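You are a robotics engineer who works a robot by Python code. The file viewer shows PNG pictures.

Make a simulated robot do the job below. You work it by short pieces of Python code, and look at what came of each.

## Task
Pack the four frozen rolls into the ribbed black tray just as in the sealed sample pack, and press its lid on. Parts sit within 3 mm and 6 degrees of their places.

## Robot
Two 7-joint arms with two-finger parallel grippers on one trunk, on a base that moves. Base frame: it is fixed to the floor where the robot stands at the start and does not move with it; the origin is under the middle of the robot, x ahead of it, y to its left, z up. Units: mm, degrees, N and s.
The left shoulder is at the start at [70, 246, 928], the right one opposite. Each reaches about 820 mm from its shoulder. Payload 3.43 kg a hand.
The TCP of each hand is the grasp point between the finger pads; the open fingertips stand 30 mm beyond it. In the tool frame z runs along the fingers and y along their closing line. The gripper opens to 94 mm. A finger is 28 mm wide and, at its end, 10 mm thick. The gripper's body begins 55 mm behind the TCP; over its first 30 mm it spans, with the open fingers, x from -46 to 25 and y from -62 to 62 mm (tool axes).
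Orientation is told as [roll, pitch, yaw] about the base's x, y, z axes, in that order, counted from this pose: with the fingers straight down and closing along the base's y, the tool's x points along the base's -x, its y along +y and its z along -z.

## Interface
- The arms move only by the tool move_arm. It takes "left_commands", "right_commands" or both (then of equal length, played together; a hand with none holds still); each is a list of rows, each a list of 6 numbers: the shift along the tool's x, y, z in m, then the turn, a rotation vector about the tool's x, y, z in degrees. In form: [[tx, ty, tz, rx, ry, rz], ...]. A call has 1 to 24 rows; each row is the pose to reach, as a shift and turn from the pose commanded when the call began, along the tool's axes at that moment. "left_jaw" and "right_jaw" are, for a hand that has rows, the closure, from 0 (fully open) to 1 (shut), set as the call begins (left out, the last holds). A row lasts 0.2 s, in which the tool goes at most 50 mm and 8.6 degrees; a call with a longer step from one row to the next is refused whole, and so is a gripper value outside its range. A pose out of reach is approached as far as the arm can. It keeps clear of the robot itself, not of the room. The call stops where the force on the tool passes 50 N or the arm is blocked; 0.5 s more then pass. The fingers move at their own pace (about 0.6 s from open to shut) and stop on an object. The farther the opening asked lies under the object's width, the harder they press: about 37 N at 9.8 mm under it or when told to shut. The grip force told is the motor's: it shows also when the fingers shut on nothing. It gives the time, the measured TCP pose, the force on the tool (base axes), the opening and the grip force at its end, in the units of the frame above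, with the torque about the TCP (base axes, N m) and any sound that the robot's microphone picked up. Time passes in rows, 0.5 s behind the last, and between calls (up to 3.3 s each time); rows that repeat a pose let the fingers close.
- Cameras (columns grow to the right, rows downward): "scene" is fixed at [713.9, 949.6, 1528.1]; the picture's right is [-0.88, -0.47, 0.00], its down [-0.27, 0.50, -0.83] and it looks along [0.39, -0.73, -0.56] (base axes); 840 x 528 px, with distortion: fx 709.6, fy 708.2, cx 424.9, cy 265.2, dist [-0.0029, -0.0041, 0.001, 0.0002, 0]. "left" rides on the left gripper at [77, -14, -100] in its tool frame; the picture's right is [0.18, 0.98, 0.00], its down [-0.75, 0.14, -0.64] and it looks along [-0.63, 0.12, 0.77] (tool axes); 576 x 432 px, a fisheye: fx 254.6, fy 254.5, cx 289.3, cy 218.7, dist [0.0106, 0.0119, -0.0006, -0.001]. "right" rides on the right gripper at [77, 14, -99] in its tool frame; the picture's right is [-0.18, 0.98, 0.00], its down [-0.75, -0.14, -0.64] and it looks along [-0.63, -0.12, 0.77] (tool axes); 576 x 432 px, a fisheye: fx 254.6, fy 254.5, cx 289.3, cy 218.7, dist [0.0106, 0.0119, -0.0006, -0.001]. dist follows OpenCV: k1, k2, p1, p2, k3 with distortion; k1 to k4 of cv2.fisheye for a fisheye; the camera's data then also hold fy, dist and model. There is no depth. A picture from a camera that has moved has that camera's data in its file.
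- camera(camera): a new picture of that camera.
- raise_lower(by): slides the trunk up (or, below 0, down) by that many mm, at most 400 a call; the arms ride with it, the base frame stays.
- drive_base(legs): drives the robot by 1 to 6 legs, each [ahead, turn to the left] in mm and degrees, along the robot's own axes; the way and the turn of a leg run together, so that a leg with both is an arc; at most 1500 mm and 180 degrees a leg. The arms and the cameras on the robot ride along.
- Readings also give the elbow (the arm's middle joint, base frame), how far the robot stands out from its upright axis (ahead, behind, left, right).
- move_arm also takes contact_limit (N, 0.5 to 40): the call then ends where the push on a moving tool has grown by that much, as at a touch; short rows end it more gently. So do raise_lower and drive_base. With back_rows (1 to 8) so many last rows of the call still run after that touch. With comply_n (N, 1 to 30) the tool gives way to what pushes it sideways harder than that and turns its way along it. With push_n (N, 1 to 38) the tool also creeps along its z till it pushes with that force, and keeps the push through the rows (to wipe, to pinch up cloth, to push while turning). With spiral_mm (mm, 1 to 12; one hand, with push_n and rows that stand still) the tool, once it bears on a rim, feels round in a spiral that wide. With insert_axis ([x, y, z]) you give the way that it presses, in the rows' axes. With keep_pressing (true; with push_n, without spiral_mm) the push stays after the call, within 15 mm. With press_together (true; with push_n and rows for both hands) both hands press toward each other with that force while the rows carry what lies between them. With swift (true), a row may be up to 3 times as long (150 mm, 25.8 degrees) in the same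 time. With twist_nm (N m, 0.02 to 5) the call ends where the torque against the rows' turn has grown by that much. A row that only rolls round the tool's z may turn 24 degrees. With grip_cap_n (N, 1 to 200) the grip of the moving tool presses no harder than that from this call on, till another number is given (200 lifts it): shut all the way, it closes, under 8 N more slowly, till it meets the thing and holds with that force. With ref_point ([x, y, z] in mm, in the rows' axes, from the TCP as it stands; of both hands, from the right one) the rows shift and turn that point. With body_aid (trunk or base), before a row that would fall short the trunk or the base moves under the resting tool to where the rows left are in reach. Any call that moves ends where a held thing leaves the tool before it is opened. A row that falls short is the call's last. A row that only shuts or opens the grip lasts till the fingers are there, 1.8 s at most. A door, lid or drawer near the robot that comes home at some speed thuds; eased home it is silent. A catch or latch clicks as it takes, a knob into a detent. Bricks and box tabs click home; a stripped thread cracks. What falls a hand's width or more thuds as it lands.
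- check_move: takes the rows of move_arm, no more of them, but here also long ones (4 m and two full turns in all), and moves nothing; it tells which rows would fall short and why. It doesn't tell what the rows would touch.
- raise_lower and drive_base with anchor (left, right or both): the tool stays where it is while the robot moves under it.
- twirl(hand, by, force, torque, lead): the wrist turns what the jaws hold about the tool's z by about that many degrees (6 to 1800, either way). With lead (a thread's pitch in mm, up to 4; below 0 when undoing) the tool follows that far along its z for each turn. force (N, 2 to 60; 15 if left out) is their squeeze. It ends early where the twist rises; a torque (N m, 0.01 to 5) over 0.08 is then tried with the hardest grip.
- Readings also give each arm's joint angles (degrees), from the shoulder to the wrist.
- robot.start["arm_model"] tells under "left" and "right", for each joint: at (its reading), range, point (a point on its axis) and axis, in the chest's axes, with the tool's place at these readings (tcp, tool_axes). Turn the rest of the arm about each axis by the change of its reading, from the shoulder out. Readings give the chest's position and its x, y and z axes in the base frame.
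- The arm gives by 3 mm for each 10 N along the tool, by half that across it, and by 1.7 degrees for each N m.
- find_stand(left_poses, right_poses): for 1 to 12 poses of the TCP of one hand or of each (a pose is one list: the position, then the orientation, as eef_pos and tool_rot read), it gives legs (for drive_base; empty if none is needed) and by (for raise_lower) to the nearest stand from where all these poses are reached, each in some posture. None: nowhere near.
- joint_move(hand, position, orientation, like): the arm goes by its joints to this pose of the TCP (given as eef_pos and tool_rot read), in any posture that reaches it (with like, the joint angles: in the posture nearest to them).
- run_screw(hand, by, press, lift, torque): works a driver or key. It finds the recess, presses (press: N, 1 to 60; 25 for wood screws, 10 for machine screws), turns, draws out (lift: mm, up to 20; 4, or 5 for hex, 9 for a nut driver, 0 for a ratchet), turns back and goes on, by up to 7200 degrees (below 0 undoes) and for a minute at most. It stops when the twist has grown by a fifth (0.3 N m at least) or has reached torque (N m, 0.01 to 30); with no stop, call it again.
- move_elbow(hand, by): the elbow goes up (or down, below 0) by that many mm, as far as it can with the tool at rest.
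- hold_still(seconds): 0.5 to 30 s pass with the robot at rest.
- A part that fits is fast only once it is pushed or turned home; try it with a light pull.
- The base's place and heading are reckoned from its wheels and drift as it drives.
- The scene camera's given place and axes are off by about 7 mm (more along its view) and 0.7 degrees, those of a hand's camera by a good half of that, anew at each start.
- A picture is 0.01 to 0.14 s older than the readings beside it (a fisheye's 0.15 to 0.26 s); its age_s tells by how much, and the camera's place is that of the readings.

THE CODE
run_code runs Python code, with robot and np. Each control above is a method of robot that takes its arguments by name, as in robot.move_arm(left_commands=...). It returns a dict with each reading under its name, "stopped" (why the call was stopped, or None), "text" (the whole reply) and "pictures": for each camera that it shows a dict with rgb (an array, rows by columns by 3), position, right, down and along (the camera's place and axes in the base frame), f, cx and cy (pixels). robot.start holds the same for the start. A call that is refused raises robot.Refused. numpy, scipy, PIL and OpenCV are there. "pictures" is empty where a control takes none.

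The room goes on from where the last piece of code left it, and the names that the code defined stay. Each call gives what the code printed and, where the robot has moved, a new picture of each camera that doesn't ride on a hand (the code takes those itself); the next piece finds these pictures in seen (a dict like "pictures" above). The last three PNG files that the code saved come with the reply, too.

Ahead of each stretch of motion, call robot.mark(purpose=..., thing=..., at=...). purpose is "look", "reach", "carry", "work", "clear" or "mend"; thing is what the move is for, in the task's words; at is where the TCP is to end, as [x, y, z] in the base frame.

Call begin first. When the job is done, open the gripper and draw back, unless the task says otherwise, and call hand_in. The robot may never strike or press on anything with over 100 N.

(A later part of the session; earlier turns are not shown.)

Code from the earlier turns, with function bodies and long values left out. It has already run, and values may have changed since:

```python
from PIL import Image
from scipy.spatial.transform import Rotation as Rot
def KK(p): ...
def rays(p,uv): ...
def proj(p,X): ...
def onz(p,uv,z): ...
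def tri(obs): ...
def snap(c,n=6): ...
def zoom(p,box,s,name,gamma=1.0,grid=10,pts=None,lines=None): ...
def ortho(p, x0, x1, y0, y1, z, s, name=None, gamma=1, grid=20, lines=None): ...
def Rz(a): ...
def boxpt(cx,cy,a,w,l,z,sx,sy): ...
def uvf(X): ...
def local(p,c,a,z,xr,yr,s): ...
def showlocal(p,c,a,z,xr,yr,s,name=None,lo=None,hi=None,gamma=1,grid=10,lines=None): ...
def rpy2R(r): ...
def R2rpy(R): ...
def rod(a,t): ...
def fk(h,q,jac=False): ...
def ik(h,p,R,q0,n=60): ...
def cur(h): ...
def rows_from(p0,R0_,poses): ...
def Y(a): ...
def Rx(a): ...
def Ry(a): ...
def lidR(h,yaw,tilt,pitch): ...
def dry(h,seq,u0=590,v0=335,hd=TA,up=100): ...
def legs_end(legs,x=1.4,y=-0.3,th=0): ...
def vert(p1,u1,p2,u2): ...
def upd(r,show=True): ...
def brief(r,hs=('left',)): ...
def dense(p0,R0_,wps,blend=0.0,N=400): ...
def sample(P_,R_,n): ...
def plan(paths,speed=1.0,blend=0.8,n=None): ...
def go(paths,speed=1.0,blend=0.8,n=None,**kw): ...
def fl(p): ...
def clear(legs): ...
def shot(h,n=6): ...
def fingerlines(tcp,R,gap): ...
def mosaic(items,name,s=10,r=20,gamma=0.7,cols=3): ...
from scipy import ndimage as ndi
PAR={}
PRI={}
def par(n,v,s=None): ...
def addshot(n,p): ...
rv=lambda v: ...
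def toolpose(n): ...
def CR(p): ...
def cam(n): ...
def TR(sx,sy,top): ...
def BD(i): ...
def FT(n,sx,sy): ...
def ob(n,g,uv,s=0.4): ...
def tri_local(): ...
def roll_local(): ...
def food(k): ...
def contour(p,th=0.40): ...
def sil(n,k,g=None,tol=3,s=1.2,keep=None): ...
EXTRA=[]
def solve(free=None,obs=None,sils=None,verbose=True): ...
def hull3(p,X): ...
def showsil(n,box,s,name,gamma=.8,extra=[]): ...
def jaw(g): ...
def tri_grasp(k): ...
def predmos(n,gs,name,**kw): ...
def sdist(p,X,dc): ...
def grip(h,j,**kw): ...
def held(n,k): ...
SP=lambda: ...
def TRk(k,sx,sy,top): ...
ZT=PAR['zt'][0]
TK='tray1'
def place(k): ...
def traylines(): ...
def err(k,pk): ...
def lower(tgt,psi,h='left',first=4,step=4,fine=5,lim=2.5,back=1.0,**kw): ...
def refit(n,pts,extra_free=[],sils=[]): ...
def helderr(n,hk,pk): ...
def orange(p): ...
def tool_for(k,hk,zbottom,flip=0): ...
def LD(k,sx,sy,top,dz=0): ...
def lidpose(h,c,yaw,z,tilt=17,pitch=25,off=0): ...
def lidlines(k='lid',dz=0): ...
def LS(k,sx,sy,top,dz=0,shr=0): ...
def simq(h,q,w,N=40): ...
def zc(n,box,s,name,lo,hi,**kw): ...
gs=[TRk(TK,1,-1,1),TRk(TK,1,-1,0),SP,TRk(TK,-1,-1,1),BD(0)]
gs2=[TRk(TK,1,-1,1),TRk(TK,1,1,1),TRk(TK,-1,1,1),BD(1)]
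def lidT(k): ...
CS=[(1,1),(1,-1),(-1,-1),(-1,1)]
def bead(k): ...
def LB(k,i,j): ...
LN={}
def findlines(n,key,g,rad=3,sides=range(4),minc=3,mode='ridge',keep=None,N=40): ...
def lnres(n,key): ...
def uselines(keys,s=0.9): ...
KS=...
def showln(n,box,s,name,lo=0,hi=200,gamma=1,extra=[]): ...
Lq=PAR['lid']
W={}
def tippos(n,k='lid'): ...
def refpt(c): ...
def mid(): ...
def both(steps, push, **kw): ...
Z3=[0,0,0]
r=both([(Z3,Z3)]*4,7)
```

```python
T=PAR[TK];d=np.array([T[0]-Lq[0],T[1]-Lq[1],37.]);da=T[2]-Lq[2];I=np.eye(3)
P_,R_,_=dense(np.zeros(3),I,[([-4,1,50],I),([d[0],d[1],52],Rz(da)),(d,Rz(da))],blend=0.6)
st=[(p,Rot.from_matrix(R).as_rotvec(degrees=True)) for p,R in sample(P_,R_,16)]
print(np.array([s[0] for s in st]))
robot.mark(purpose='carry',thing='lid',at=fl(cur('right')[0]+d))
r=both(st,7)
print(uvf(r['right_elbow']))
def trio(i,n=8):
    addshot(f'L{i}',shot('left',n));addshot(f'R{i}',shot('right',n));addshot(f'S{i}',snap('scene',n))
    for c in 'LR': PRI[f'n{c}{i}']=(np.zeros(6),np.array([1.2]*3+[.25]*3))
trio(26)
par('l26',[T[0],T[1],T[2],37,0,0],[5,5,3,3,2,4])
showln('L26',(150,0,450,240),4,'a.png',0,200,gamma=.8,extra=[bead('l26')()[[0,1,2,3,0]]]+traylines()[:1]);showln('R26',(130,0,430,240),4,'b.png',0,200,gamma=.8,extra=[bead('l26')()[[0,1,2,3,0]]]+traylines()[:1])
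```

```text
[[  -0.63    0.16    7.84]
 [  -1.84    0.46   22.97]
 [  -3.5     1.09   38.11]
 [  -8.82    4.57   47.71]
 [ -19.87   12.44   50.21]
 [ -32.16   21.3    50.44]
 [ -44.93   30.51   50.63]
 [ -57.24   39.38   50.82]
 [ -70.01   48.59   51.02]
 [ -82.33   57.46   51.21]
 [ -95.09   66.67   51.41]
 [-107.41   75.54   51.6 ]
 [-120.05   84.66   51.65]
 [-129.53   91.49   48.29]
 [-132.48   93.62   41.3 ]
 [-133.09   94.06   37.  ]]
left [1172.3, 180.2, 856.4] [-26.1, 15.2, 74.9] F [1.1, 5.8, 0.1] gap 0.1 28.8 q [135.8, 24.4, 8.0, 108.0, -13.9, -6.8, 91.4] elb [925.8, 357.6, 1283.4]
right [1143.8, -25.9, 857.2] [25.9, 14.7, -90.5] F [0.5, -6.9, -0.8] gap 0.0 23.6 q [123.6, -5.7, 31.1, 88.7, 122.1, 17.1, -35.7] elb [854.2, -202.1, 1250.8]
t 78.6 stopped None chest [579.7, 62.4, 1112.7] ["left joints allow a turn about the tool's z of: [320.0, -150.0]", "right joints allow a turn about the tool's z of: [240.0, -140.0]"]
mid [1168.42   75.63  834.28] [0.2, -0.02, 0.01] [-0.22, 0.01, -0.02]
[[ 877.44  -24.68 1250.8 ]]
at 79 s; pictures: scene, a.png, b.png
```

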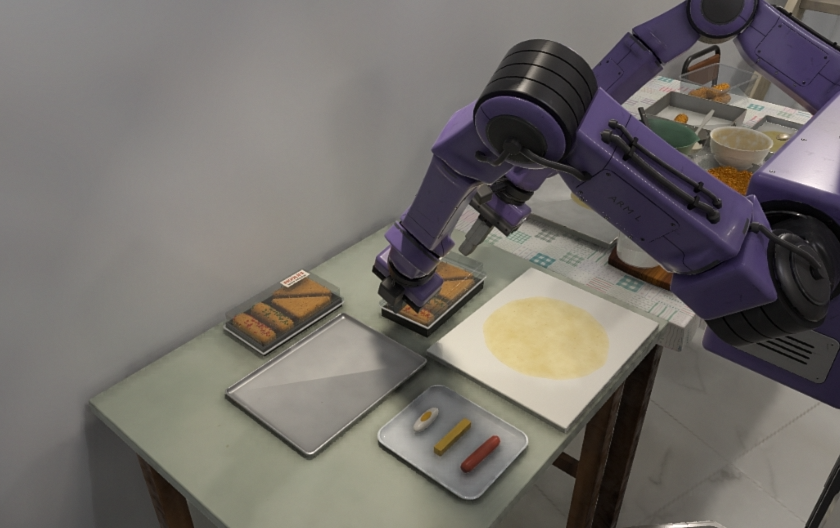

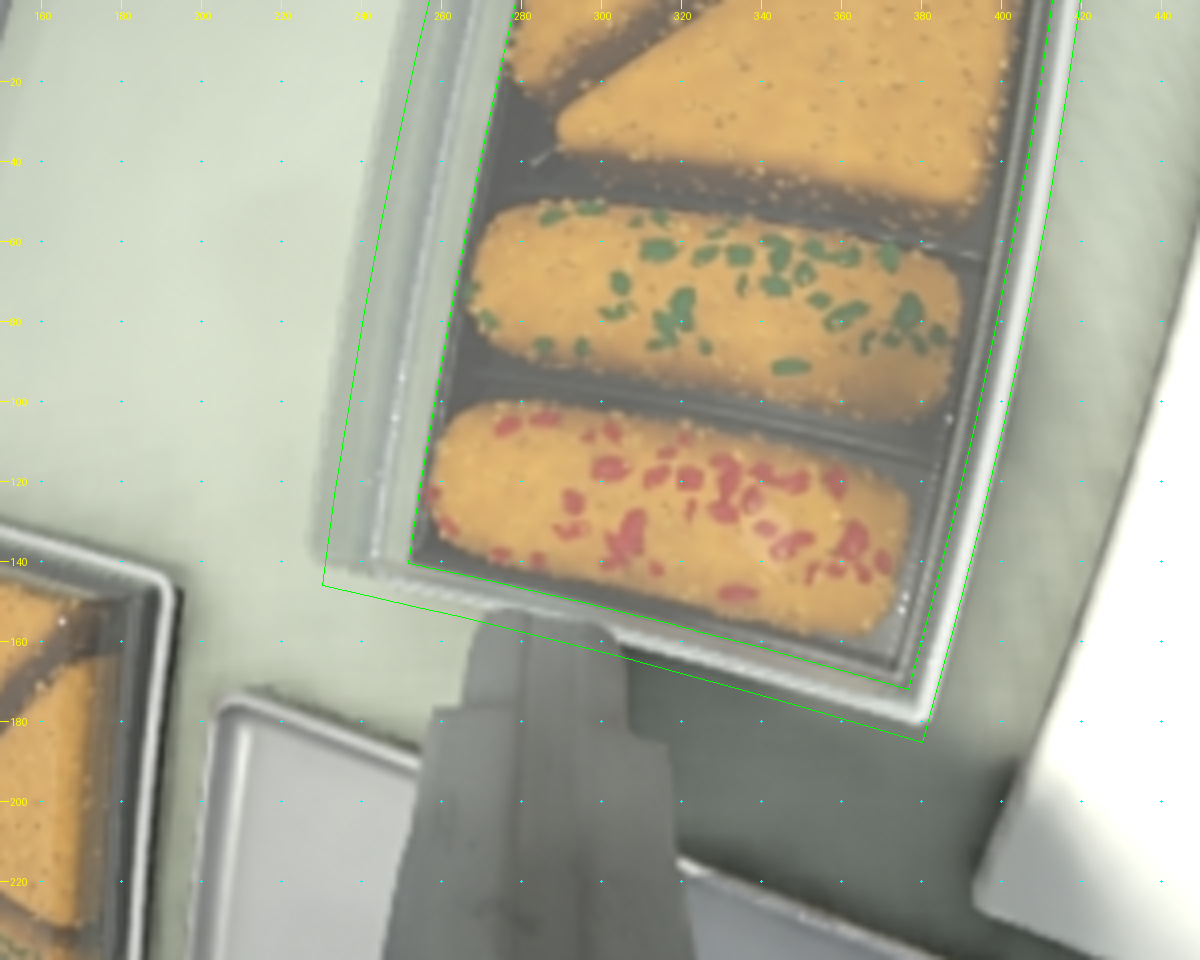

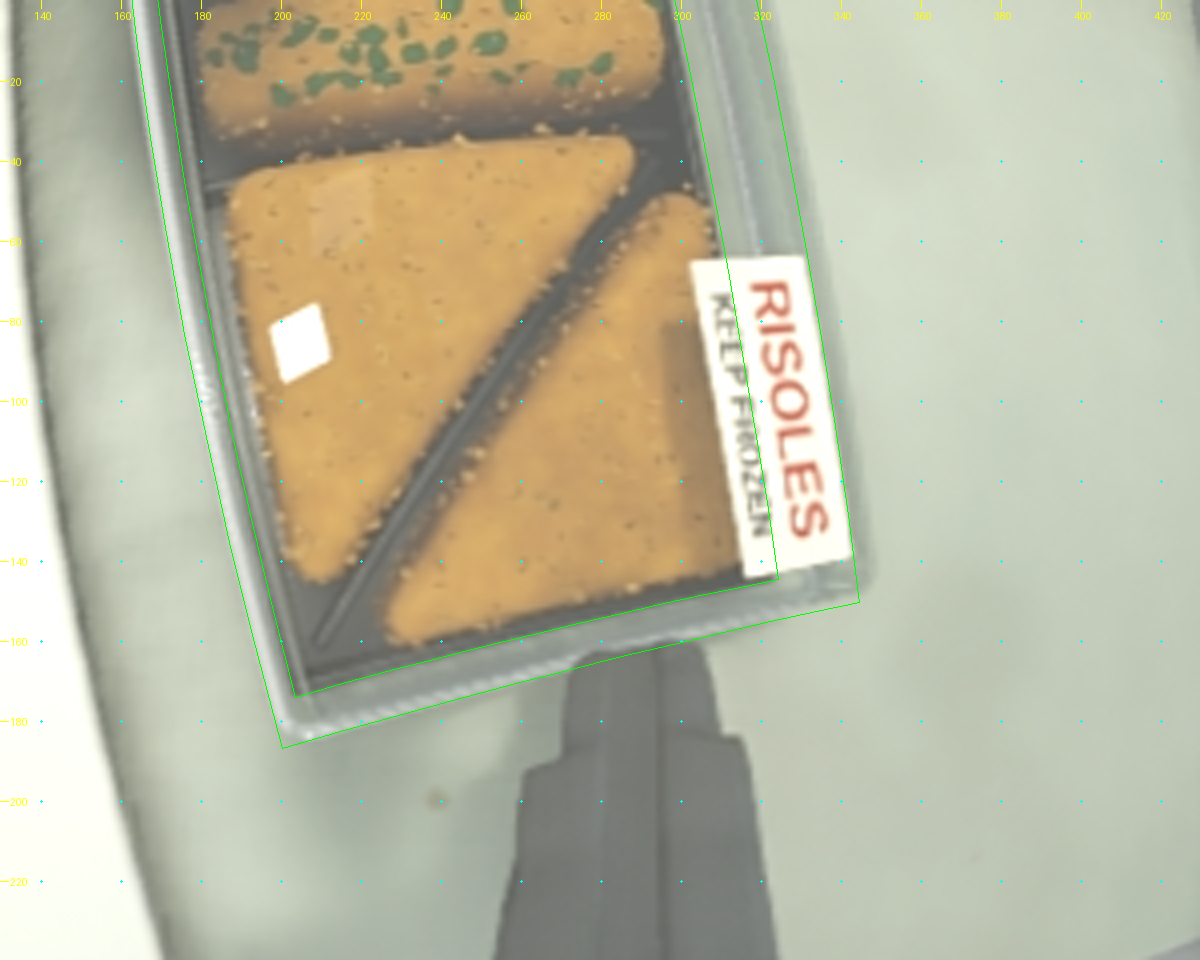

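```python
def rim():
    return np.array([TRk(TK,a,b,1)() for a,b in CS])
def BC(k,i): return lambda:bead(k)()[i]
def label_corners(n,k):
    p=cam(n);V=np.array([LB(k,i,j)() for i,j in ((0,0),(1,0),(1,1),(0,1))]);return proj(p,V)
PRI['l26'][1][:]=[8,8,3,10,3,10]
O=[('R26',LB('l26',i,j),np.array(uv),.5) for (i,j),uv in (((0,0),(316,144.2)),((1,0),(343,138.8)),((1,1),(330.3,63.3)),((0,1),(302,64.8)))]
O2=[('L26',BC('l26',0),np.array((242,141.5)),1.5),('L26',BC('l26',3),np.array((379.7,180.3)),1.5),('R26',BC('l26',2),np.array((202.5,184.5)),1.5)]
O+=[('R26',SP,np.array((238.7,199.3)),.5),('L26',BD(1),np.array((392.5,226.3)),.8)]
EXTRA[:]=[];solve(['l26'],O+O2,[])
def fitlid(i,O,verbose=True,its=3):
    k=f'l{i}';L,R=f'L{i}',f'R{i}';kp=lambda u:u[1]<135 or abs(u[0]-287)>28
    for it in range(its):
        lc=label_corners(R,k);kr=lambda u:kp(u) and not((u>lc.min(0)-5)&(u<lc.max(0)+5)).all()
        findlines(L,'lid',bead(k),sides=(0,2,3),minc=2,rad=3,keep=kp);findlines(R,'lid',bead(k),sides=(0,1,2),minc=2,rad=3,keep=kr)
        findlines(L,'rim',rim,sides=(0,3),minc=12,rad=3,keep=kp,mode='edge');findlines(R,'rim',rim,sides=(0,1),minc=12,rad=3,keep=kr,mode='edge')
        KS=[(L,'lid'),(R,'lid'),(L,'rim'),(R,'rim')];uselines(KS)
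        solve([k,'n'+L,'n'+R],O,[],verbose=it==its-1)
    print({k_:(len(lnres(*k_)),float(lnres(*k_).std().round(2))) for k_ in KS if k_ in LN},PAR['n'+L],PAR['n'+R])
    q=PAR[k];T=PAR[TK];print('lid in tray frame',Rz(-T[2])@np.r_[q[:2]-T[:2],q[3]],'yaw',q[2]-T[2],'tilts',q[4:]);print('tips',tippos(L,k),tippos(R,k))
fitlid(26,O)
showln('L26',(200,0,450,200),5,'a.png',0,200,gamma=.8);showln('R26',(140,0,390,210),5,'b.png',0,200,gamma=.8)
zc('S26',(365,225,505,345),8,'c.png',0,200,gamma=.7,grid=0,lines=[bead('l26')()[[0,1,2,3,0]]])
```

```text
l26 [1168.3    75.49   -7.7    20.77   -0.62    0.68] +- [0.6  0.31 0.36 1.02 0.77 1.08]
pt rms 1.0758850341150465 bad [('R26', array([238.7, 199.3]), array([1.36, 1.3 ]))]
{}
l26 [1168.23   75.46   -7.55   22.3    -0.92    1.66] +- [0.34 0.26 0.16 0.73 0.41 0.51]
pt rms 0.9329727318736609 bad [('R26', array([238.7, 199.3]), array([0.5 , 1.34]))]
{}
{('L26', 'lid'): (58, 0.33), ('R26', 'lid'): (49, 0.26), ('L26', 'rim'): (26, 0.15), ('R26', 'rim'): (21, 0.13)} [-0.29  0.01  0.39 -0.11  0.09 -0.  ] [ 0.47  0.12  1.44  0.05 -0.04  0.05]
lid in tray frame [ 0.76 -1.11 22.3 ] yaw 0.1607529443637974 tilts [-0.92  1.66]
tips [-0.67 81.88 35.92] [ -0.92 -82.49  34.9 ]
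at 79 s; pictures: a.png, b.png, c.png
```

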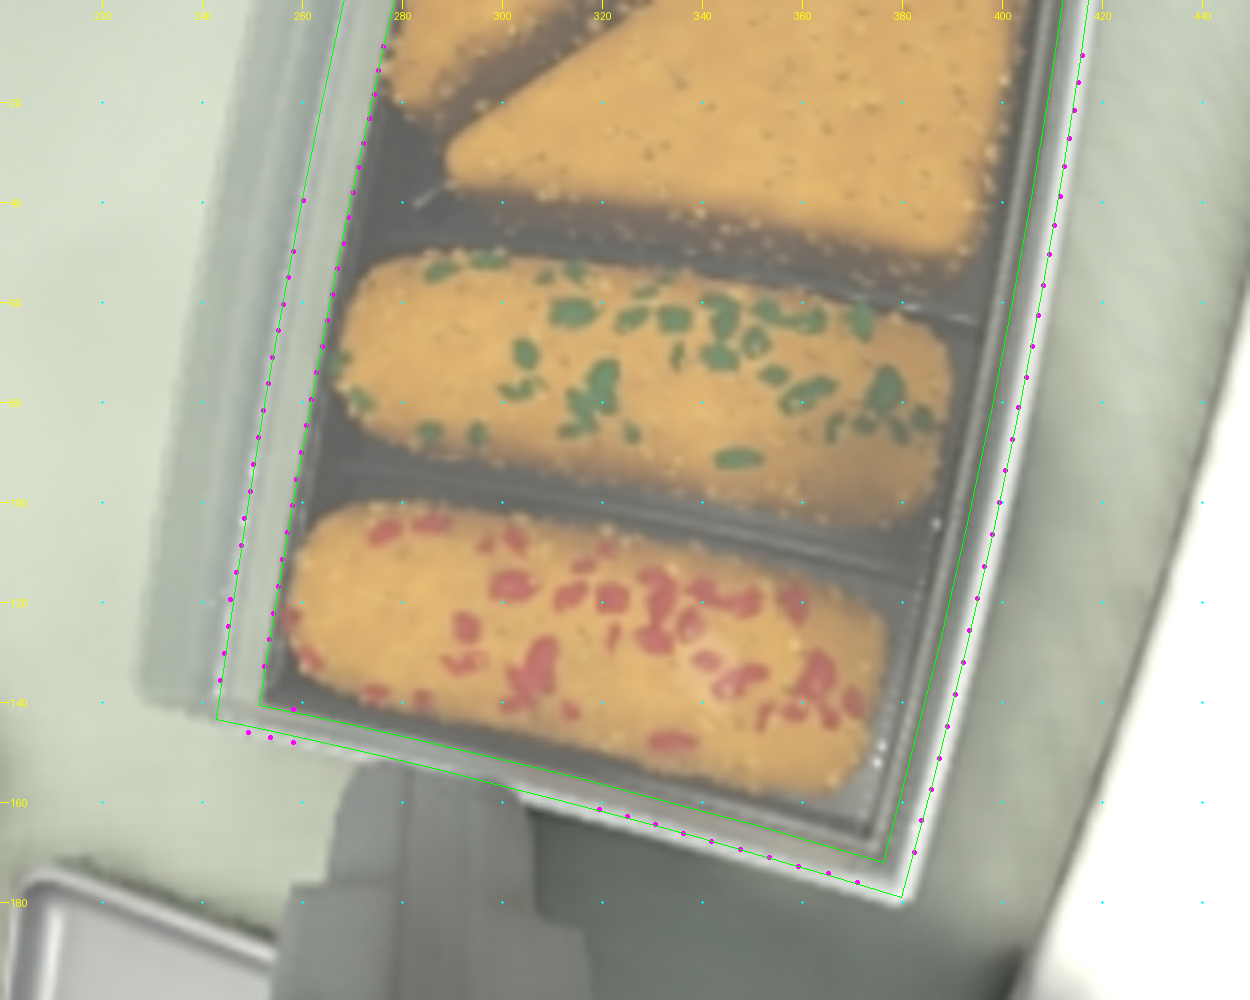

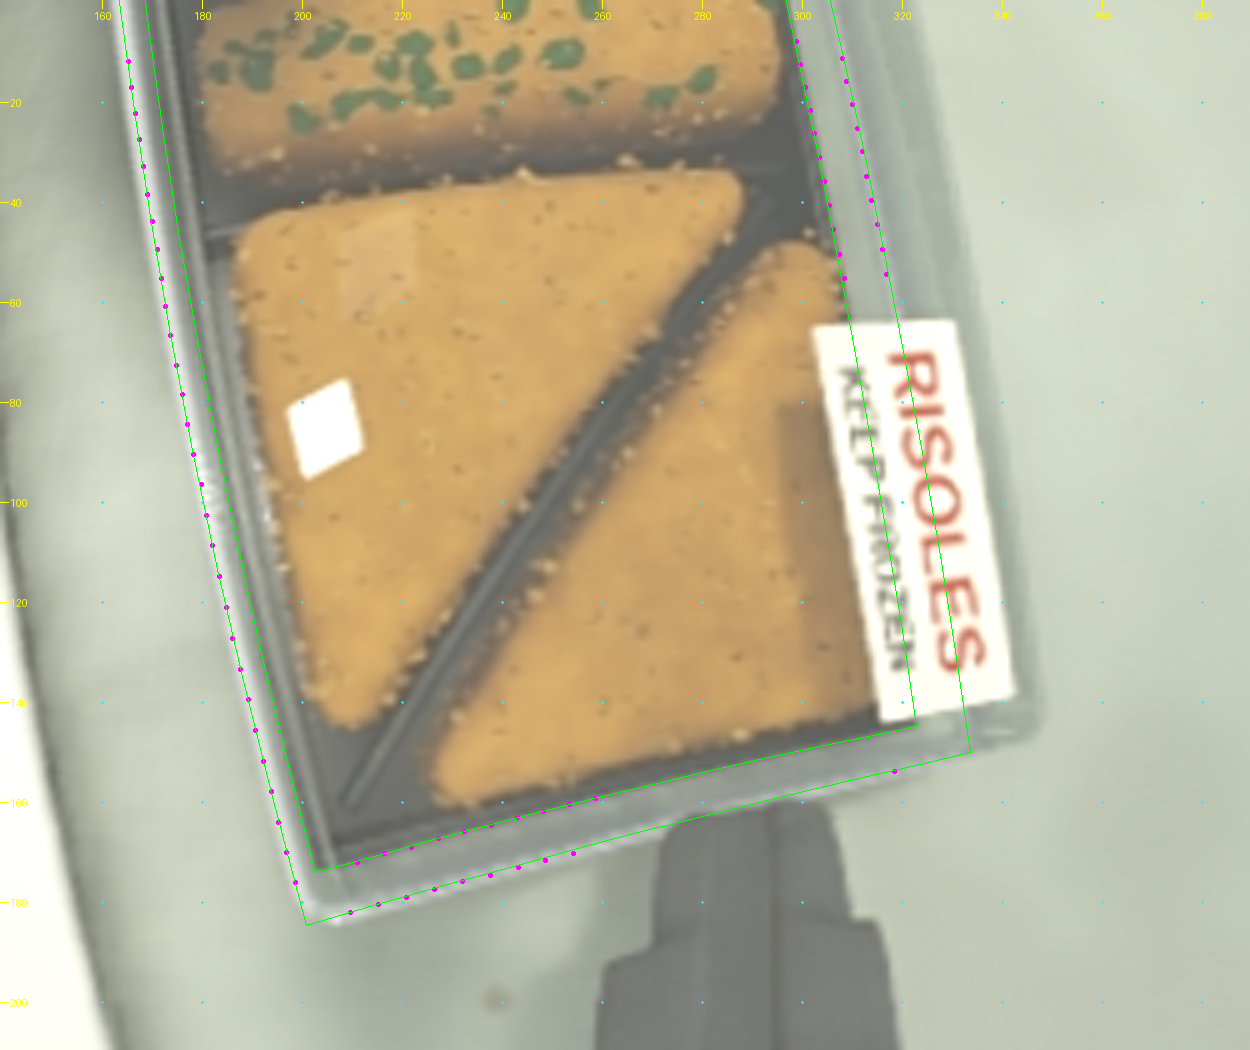

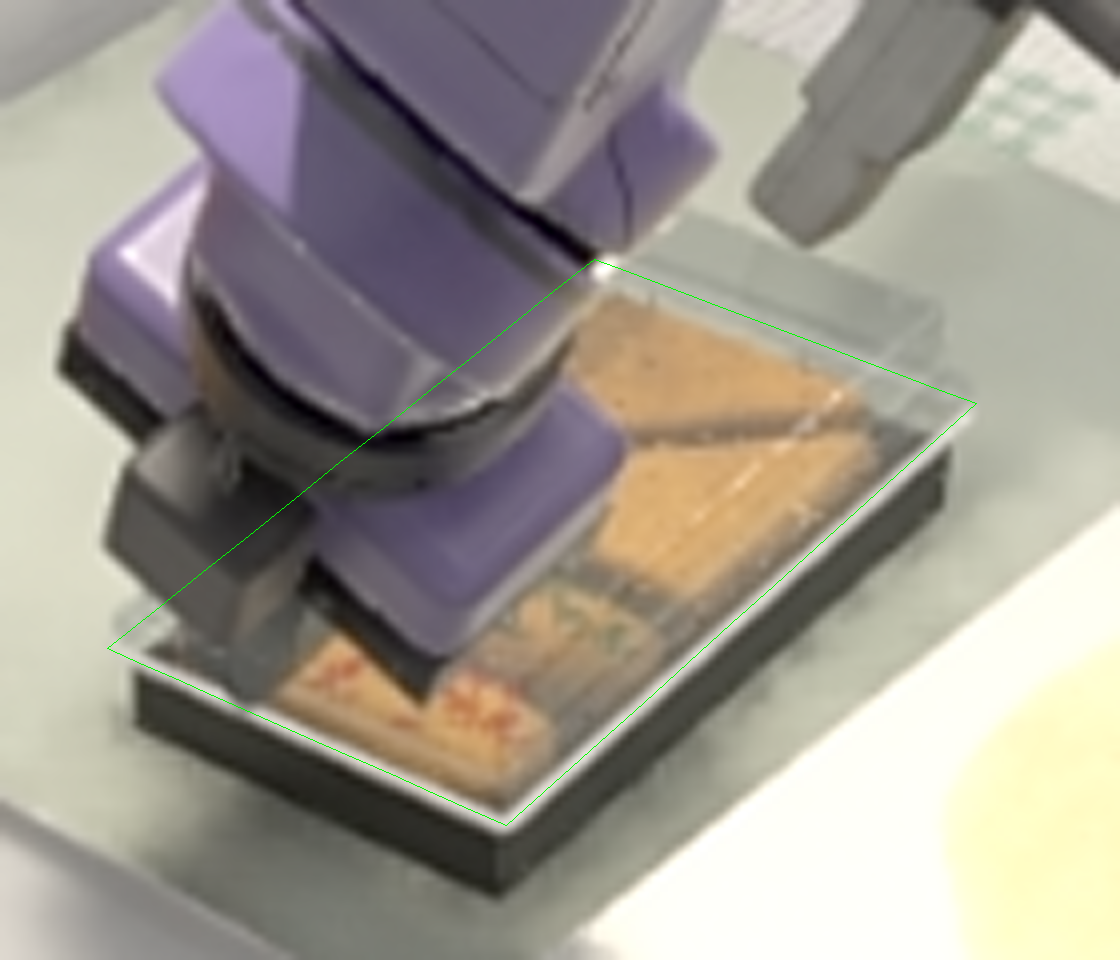

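```python
def foot():
    return np.array([TRk(TK,a,b,0)() for a,b in CS])
findlines('S26','lid',bead('l26'),sides=(2,3),rad=2,minc=4);findlines('S26','foot',foot,sides=(2,3),rad=2,minc=10,mode='edge')
print(lnres('S26','lid'),lnres('S26','foot'))
findlines('L26','lid',bead('l26'),sides=(0,2,3),minc=2,rad=3,keep=lambda u:u[1]<137 or u[0]>310)
KS=[('L26','lid'),('R26','lid'),('L26','rim'),('R26','rim'),('S26','lid')];uselines(KS)
solve(['l26','nL26','nR26'],O,[])
q=PAR['l26'];print(Rz(-T[2])@np.r_[q[:2]-T[:2],q[3]],q[2]-T[2],q[4:],[ (lnres(*k).mean().round(2),lnres(*k).std().round(2)) for k in KS]);print(tippos('L26','l26'),tippos('R26','l26'))
```

```text
[-0.5  -0.5  -0.25 -0.25 -0.25  0.    0.    0.    0.    0.    0.    0.    0.    0.    0.    0.    0.    0.    0.    0.    0.    0.25  0.    0.    0.25  0.
  0.    0.25  0.25  0.25  0.25  0.25  0.25  0.25  0.25  0.25  0.25  0.25  0.5   0.5   0.5   0.    0.    0.    0.25  0.25  0.25  0.25  0.25  0.25  0.25  0.25
  0.25  0.25  0.25  0.25  0.25  0.25  0.25  0.5   0.5   0.5   0.25  0.25  0.25] [ 0.    0.    0.    0.    0.    0.    0.    0.    0.    0.    0.    0.    0.    0.    0.    0.    0.    0.25  0.    0.    0.25  0.25  0.    0.    0.    0.
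  0.   -0.25 -0.25  0.    0.    0.    0.   -0.25 -0.25  0.    0.    0.    0.    0.    0.    0.    0.    0.    0.    0.    0.    0.    0.    0.    0.    0.
  0.    0.    0.    0.    0.    0.    0.    0.    0.  ]
l26 [1168.17   75.37   -7.67   22.39   -0.74    1.88] +- [0.29 0.25 0.16 0.51 0.29 0.28]
pt rms 0.9691355141503987 bad [('R26', array([238.7, 199.3]), array([0.77, 1.25]))]
{}
[ 0.72 -1.21 22.39] 0.04003851217063481 [-0.74  1.88] [(np.float64(-0.03), np.float64(0.13)), (np.float64(0.04), np.float64(0.26)), (np.float64(0.05), np.float64(0.13)), (np.float64(-0.19), np.float64(0.1)), (np.float64(0.01), np.float64(0.14))]
[-0.94 82.26 35.51] [ -0.99 -82.44  34.93]
at 79 s; pictures: none, as the robot has not moved
```

```python
c=Rz(T[2])@[-0.7,1.15,0]
st=[(c*f_+[0,0,-z],Z3) for f_,z in ((.8,1),(1,2.5),(1,5),(1,7.5),(1,10),(1,12),(1,13.5))]
robot.mark(purpose='carry',thing='lid',at=fl(cur('right')[0]+st[-1][0]))
r=both(st,7)
trio(27)
par('l27',[T[0],T[1],T[2],11,0,0],[5,5,3,8,3,5])
showln('L27',(200,0,450,200),5,'a.png',0,200,gamma=.8,extra=[bead('l27')()[[0,1,2,3,0]]]);showln('R27',(140,0,390,220),5,'b.png',0,200,gamma=.8,extra=[bead('l27')()[[0,1,2,3,0]]])
zc('S27',(365,225,505,345),8,'c.png',0,200,gamma=.7,grid=0,lines=[bead('l27')()[[0,1,2,3,0]]])
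```

```text
left [1171.1, 181.2, 844.8] [-26.2, 15.2, 74.9] F [1.2, 5.6, 1.7] gap 0.1 28.9 q [133.8, 24.9, 8.3, 107.5, -14.4, -5.2, 90.3] elb [930.9, 359.5, 1276.1]
right [1143.2, -25.8, 845.3] [25.9, 14.7, -90.7] F [-1.4, -6.2, 1.9] gap 0.0 23.2 q [122.2, -7.2, 29.9, 88.0, 121.7, 15.3, -33.8] elb [858.1, -197.9, 1241.8]
t 80.6 stopped None chest [579.0, 62.2, 1112.7] ["left joints allow a turn about the tool's z of: [320.0, -160.0]", "right joints allow a turn about the tool's z of: [230.0, -140.0]"]
mid [1167.58   76.15  822.54] [0.13, -0.02, 0.02] [-0.17, 0.01, 0.0]
at 81 s; pictures: scene, a.png, b.png, c.png
```

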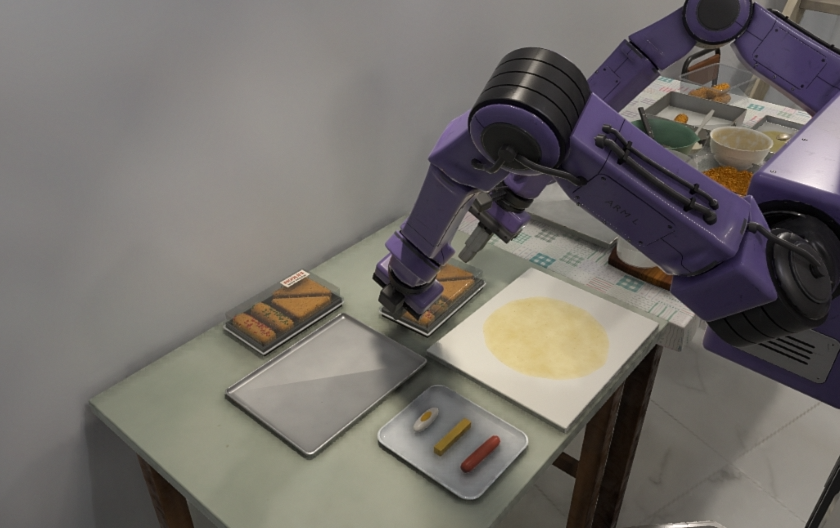

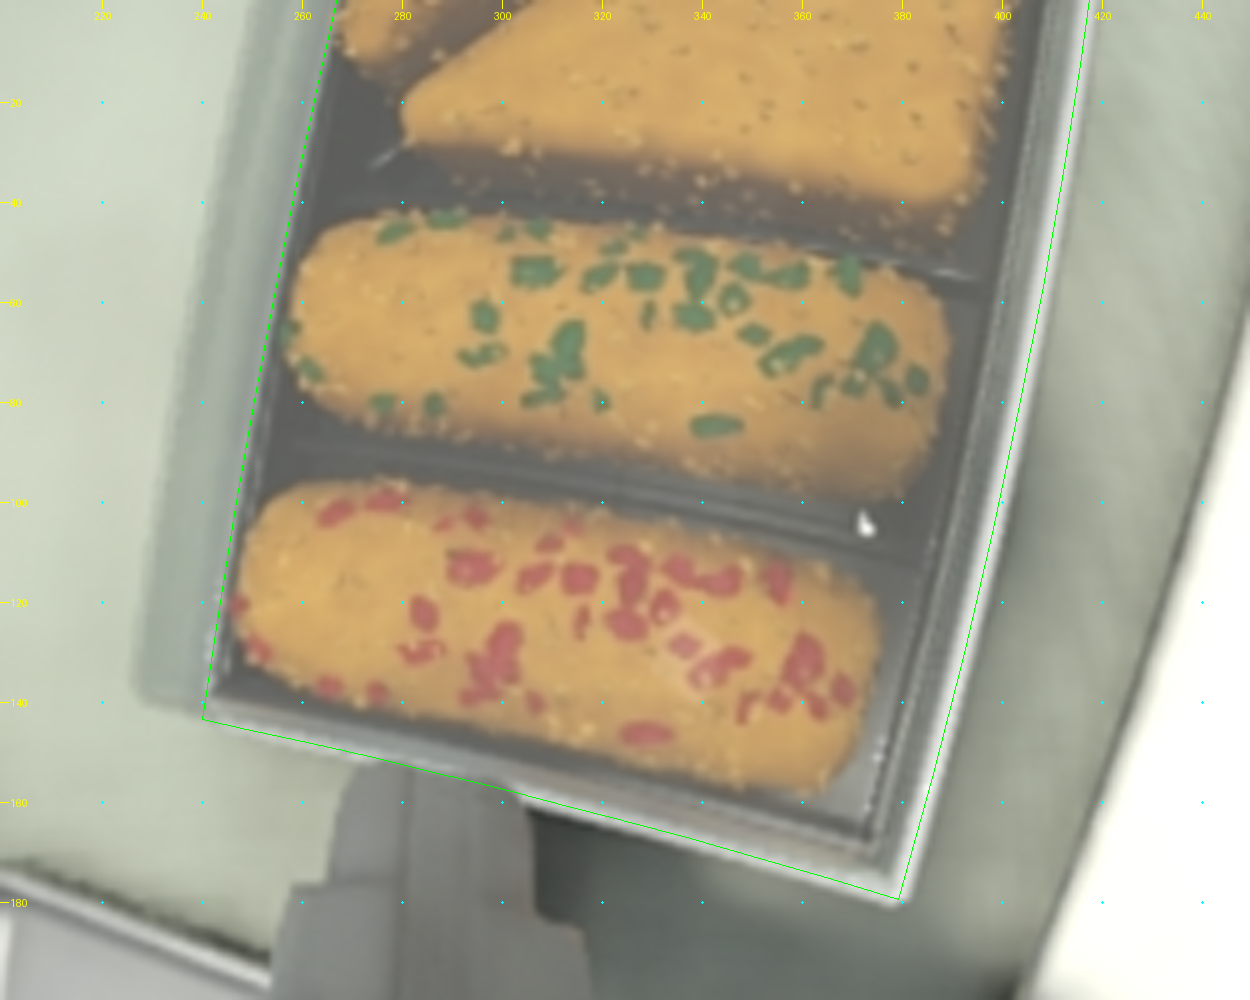

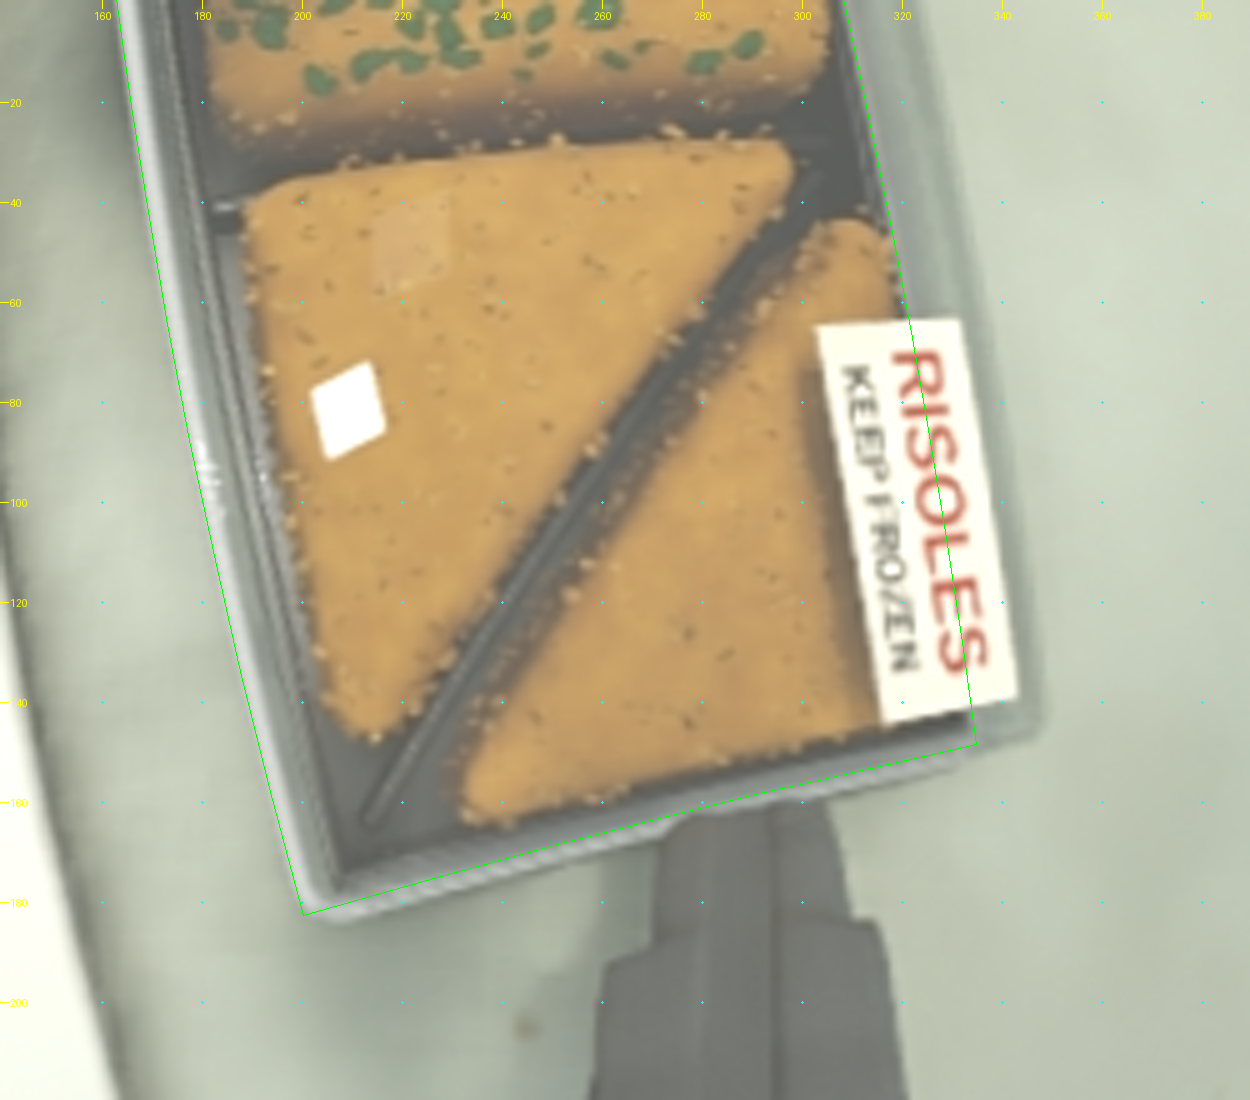

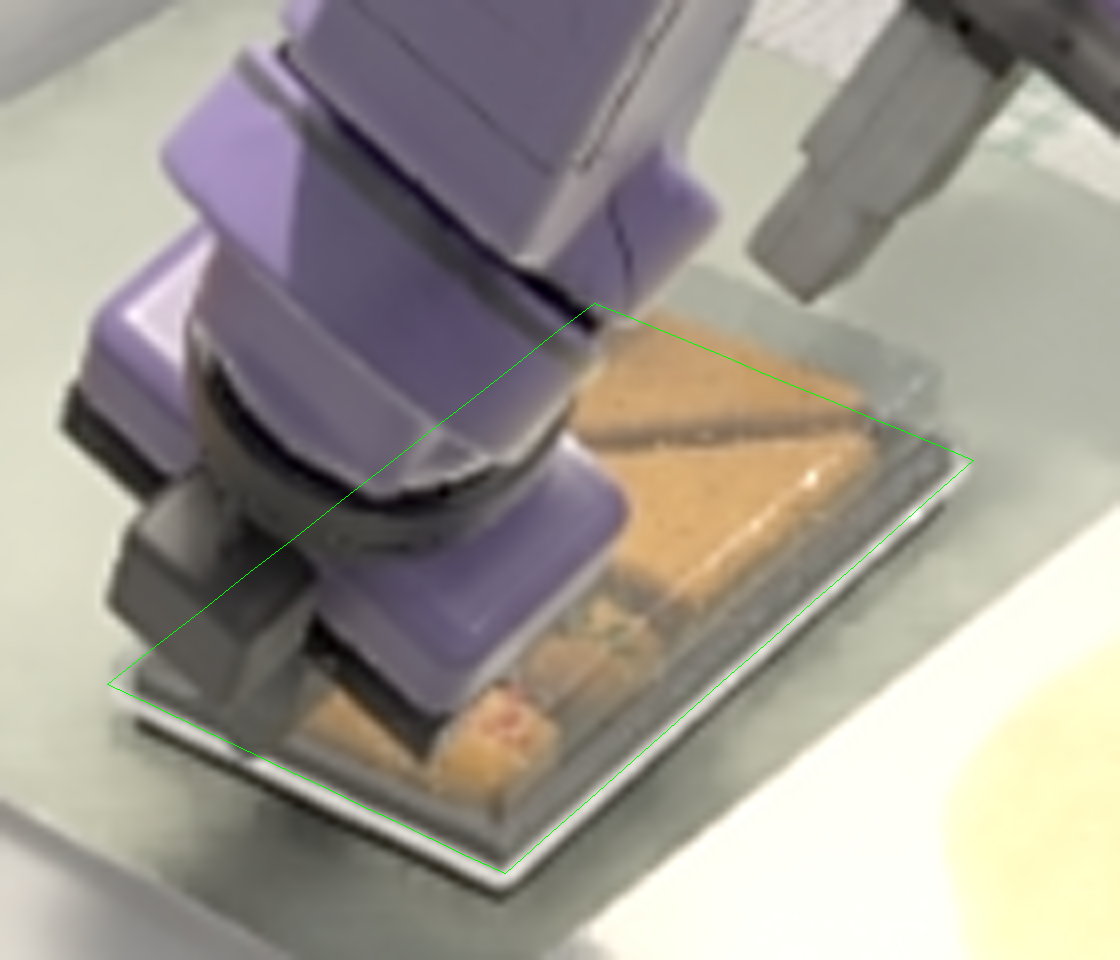

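```python
def scenefit(n,k,verbose=True):
    for it in range(2):
        findlines(n,k,bead(k),sides=(2,3),rad=2,minc=4)
    return lnres(n,k)
O=[('R27',LB('l27',i,j),np.array(uv),.5) for (i,j),uv in (((0,0),(316.6,144.3)),((1,0),(343.6,138.7)),((1,1),(331.5,63.1)),((0,1),(302.7,64.7)))]+[('R27',SP,np.array((244.7,204.8)),.5)]
fitlid(27,O)
findlines('S27','lid',bead('l27'),sides=(2,3),rad=2,minc=4)
KS=[('L27','lid'),('R27','lid'),('L27','rim'),('R27','rim'),('S27','lid')];uselines(KS);solve(['l27','nL27','nR27'],O,[])
q=PAR['l27'];print(Rz(-T[2])@np.r_[q[:2]-T[:2],q[3]],q[2]-T[2],q[4:])
for it in range(2):
    findlines('S0','smp',bead('smp'),sides=(2,3),rad=2,minc=4);findlines('L21','smp',bead('smp'),sides=(1,2),rad=2,minc=4);findlines('L26','smp',bead('smp'),sides=(1,2),rad=3,minc=4);findlines('L8','smp',bead('smp'),sides=(1,2),rad=3,minc=4);findlines('L2','smp',bead('smp'),sides=(2,),rad=2,minc=4)
    uselines([('S0','smp'),('L26','smp'),('L8','smp'),('L2','smp')])
    solve(['smp'],[('S0',LB('smp',i,j),np.array(uv),.5) for (i,j),uv in (((1,0),(301.3,268.8)),((0,0),(309.5,273.6)),((0,1),(287.5,287)),((1,1),(279.2,282)))],[],verbose=it==1)
EXTRA[:]=[]
```

```text
l27 [1168.02   75.15   -7.85    8.56   -0.48   -1.05] +- [0.4  0.25 0.17 0.75 0.4  0.67]
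pt rms 0.7305857483854173 bad []
{}
{('L27', 'lid'): (43, 0.3), ('R27', 'lid'): (41, 0.19), ('L27', 'rim'): (34, 0.18), ('R27', 'rim'): (11, 0.71)} [ 0.28 -1.61 -1.88  0.    0.07 -0.03] [-0.42 -0.21 -1.35  0.06 -0.13 -0.  ]
lid in tray frame [ 0.59 -1.45  8.56] yaw -0.13448947332735361 tilts [-0.48 -1.05]
tips [ 0.25 81.84 35.14] [ -0.01 -82.35  34.62]
l27 [1168.3    75.08   -7.95    8.67   -0.39    0.34] +- [0.32 0.24 0.16 0.51 0.28 0.41]
pt rms 0.6664451107047084 bad []
{}
[ 0.89 -1.48  8.67] -0.23497011178567018 [-0.39  0.34]
smp [1361.77  235.95  -11.56    8.59] +- [0.12 0.17 0.11 0.22]
pt rms 0.8075126704803716 bad []
{}
at 81 s; pictures: none, as the robot has not moved
```

```python
st=[([0,0,-z],Z3) for z in (1.5,3,4.2,5.2,6)]
robot.mark(purpose='work',thing='lid',at=fl(cur('right')[0]+st[-1][0]))
r=both(st,10)
trio(28,4)
print(tippos('L28','l27'),tippos('R28','l27'))
zc('S28',(365,225,505,345),8,'c.png',0,200,gamma=.7,grid=0,lines=[bead('l27')()[[0,1,2,3,0]]])
```

```text
left [1170.7, 181.4, 844.0] [-26.6, 15.4, 75.0] F [2.2, 10.2, 11.0] gap 0.1 28.6 q [133.2, 24.9, 8.4, 107.3, -14.5, -4.4, 90.0] elb [932.4, 357.0, 1272.1]
right [1142.5, -25.5, 843.4] [26.5, 14.7, -90.6] F [-2.0, -10.0, 8.0] gap 0.0 23.6 q [122.0, -7.6, 29.4, 87.8, 121.6, 14.5, -33.0] elb [859.1, -196.2, 1242.1]
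t 81.9 stopped None chest [576.9, 60.7, 1114.4] ["left joints allow a turn about the tool's z of: [320.0, -160.0]", "right joints allow a turn about the tool's z of: [230.0, -150.0]", 'heard: snap']
mid [1167.25   76.35  821.34] [0.04, -0.07, 0.06] [-0.1, -0.01, -0.04]
[-1.71 83.56 36.14] [ -1.14 -81.8   34.16]
at 82 s; pictures: scene, c.png
```

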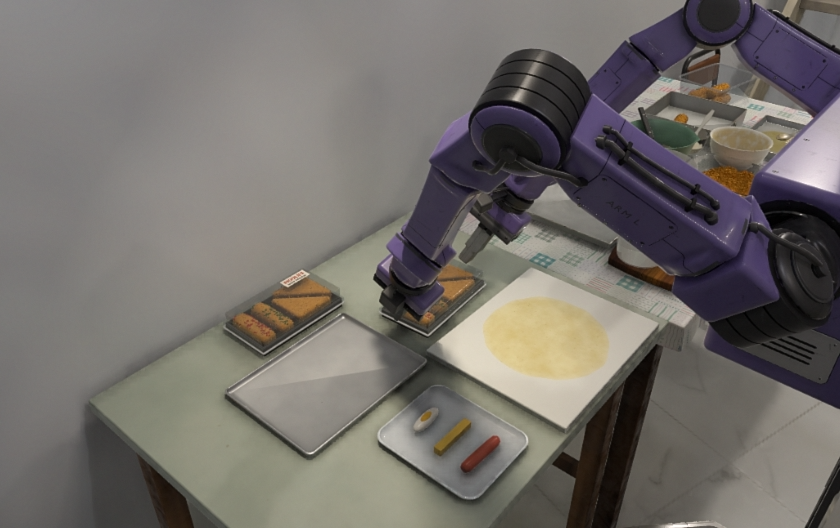

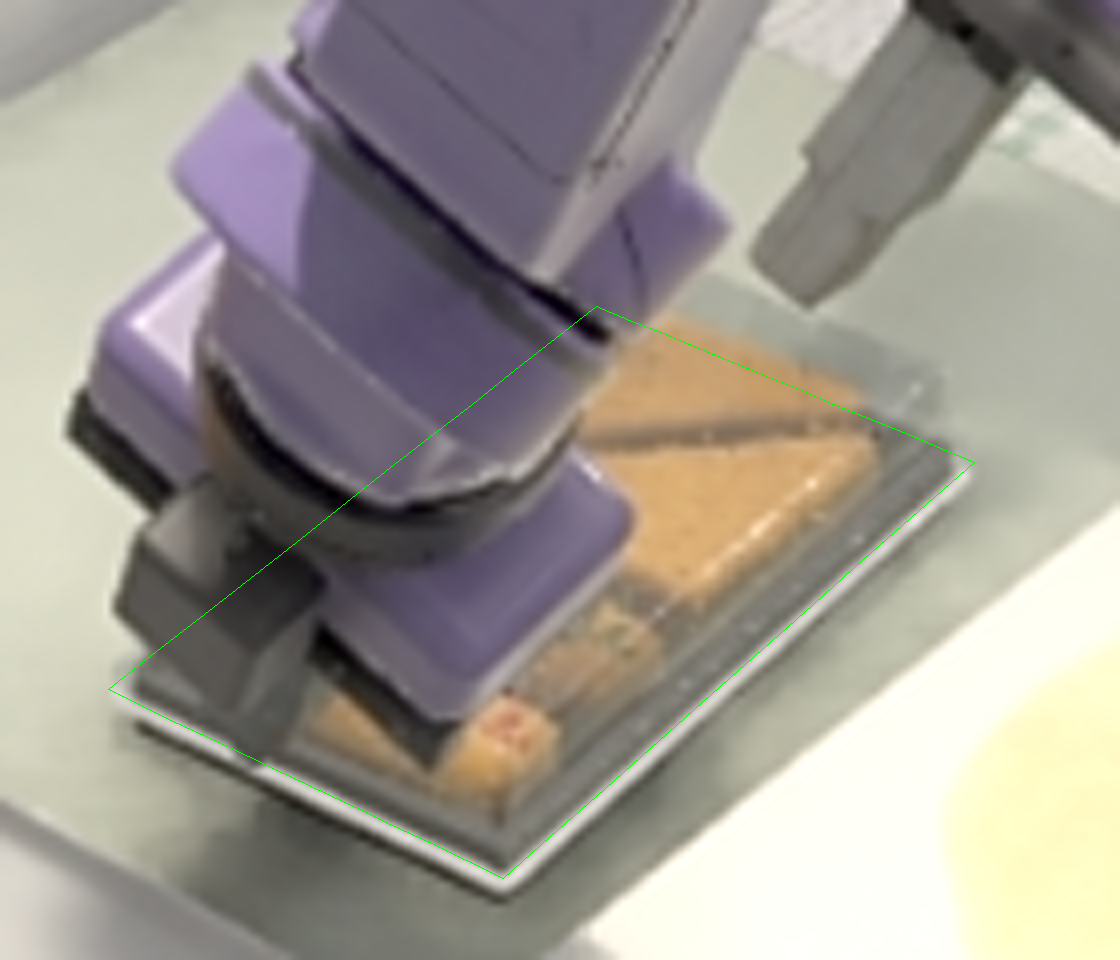

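```python
print(np.linalg.norm(cam('L28')['position']-cam('R28')['position']))
st=[([0,0,z],Z3) for z in (3.5,6,8.5,10.5)]
robot.mark(purpose='work',thing='lid',at=fl(cur('right')[0]+[0,0,6]))
r=both(st,10)
trio(29,6)
a=zoom(cam('S28'),(365,255,505,345),8,'/tmp/_z.bmp',gamma=.7,grid=0,lines=[foot()[[2,3,0]],foot()[[1,2]]][:1]);b=zoom(cam('S29'),(365,255,505,345),8,'/tmp/_z.bmp',gamma=.7,grid=0,lines=[foot()[[2,3,0]]])
M=Image.new('RGB',(a.width,a.height*2));M.paste(a,(0,0));M.paste(b,(0,a.height));M.save('a.png')
```

```text
120.41893837073016
left [1170.3, 181.9, 846.4] [-25.9, 14.9, 75.0] F [1.7, 9.2, -1.4] gap 0.1 28.7 q [134.3, 24.2, 8.0, 107.7, -13.8, -5.6, 90.5] elb [929.3, 356.8, 1277.8]
right [1142.1, -25.1, 848.9] [25.7, 14.5, -90.8] F [-0.9, -9.6, -1.0] gap 0.0 23.8 q [122.6, -6.8, 30.4, 88.0, 121.3, 16.4, -34.1] elb [853.7, -200.6, 1245.2]
t 83.1 stopped None chest [578.6, 62.0, 1112.9] ["left joints allow a turn about the tool's z of: [320.0, -150.0]", "right joints allow a turn about the tool's z of: [230.0, -140.0]"]
mid [1166.56   76.88  825.  ] [0.29, -0.04, -0.01] [-0.27, 0.08, -0.09]
at 83 s; pictures: scene, a.png
```

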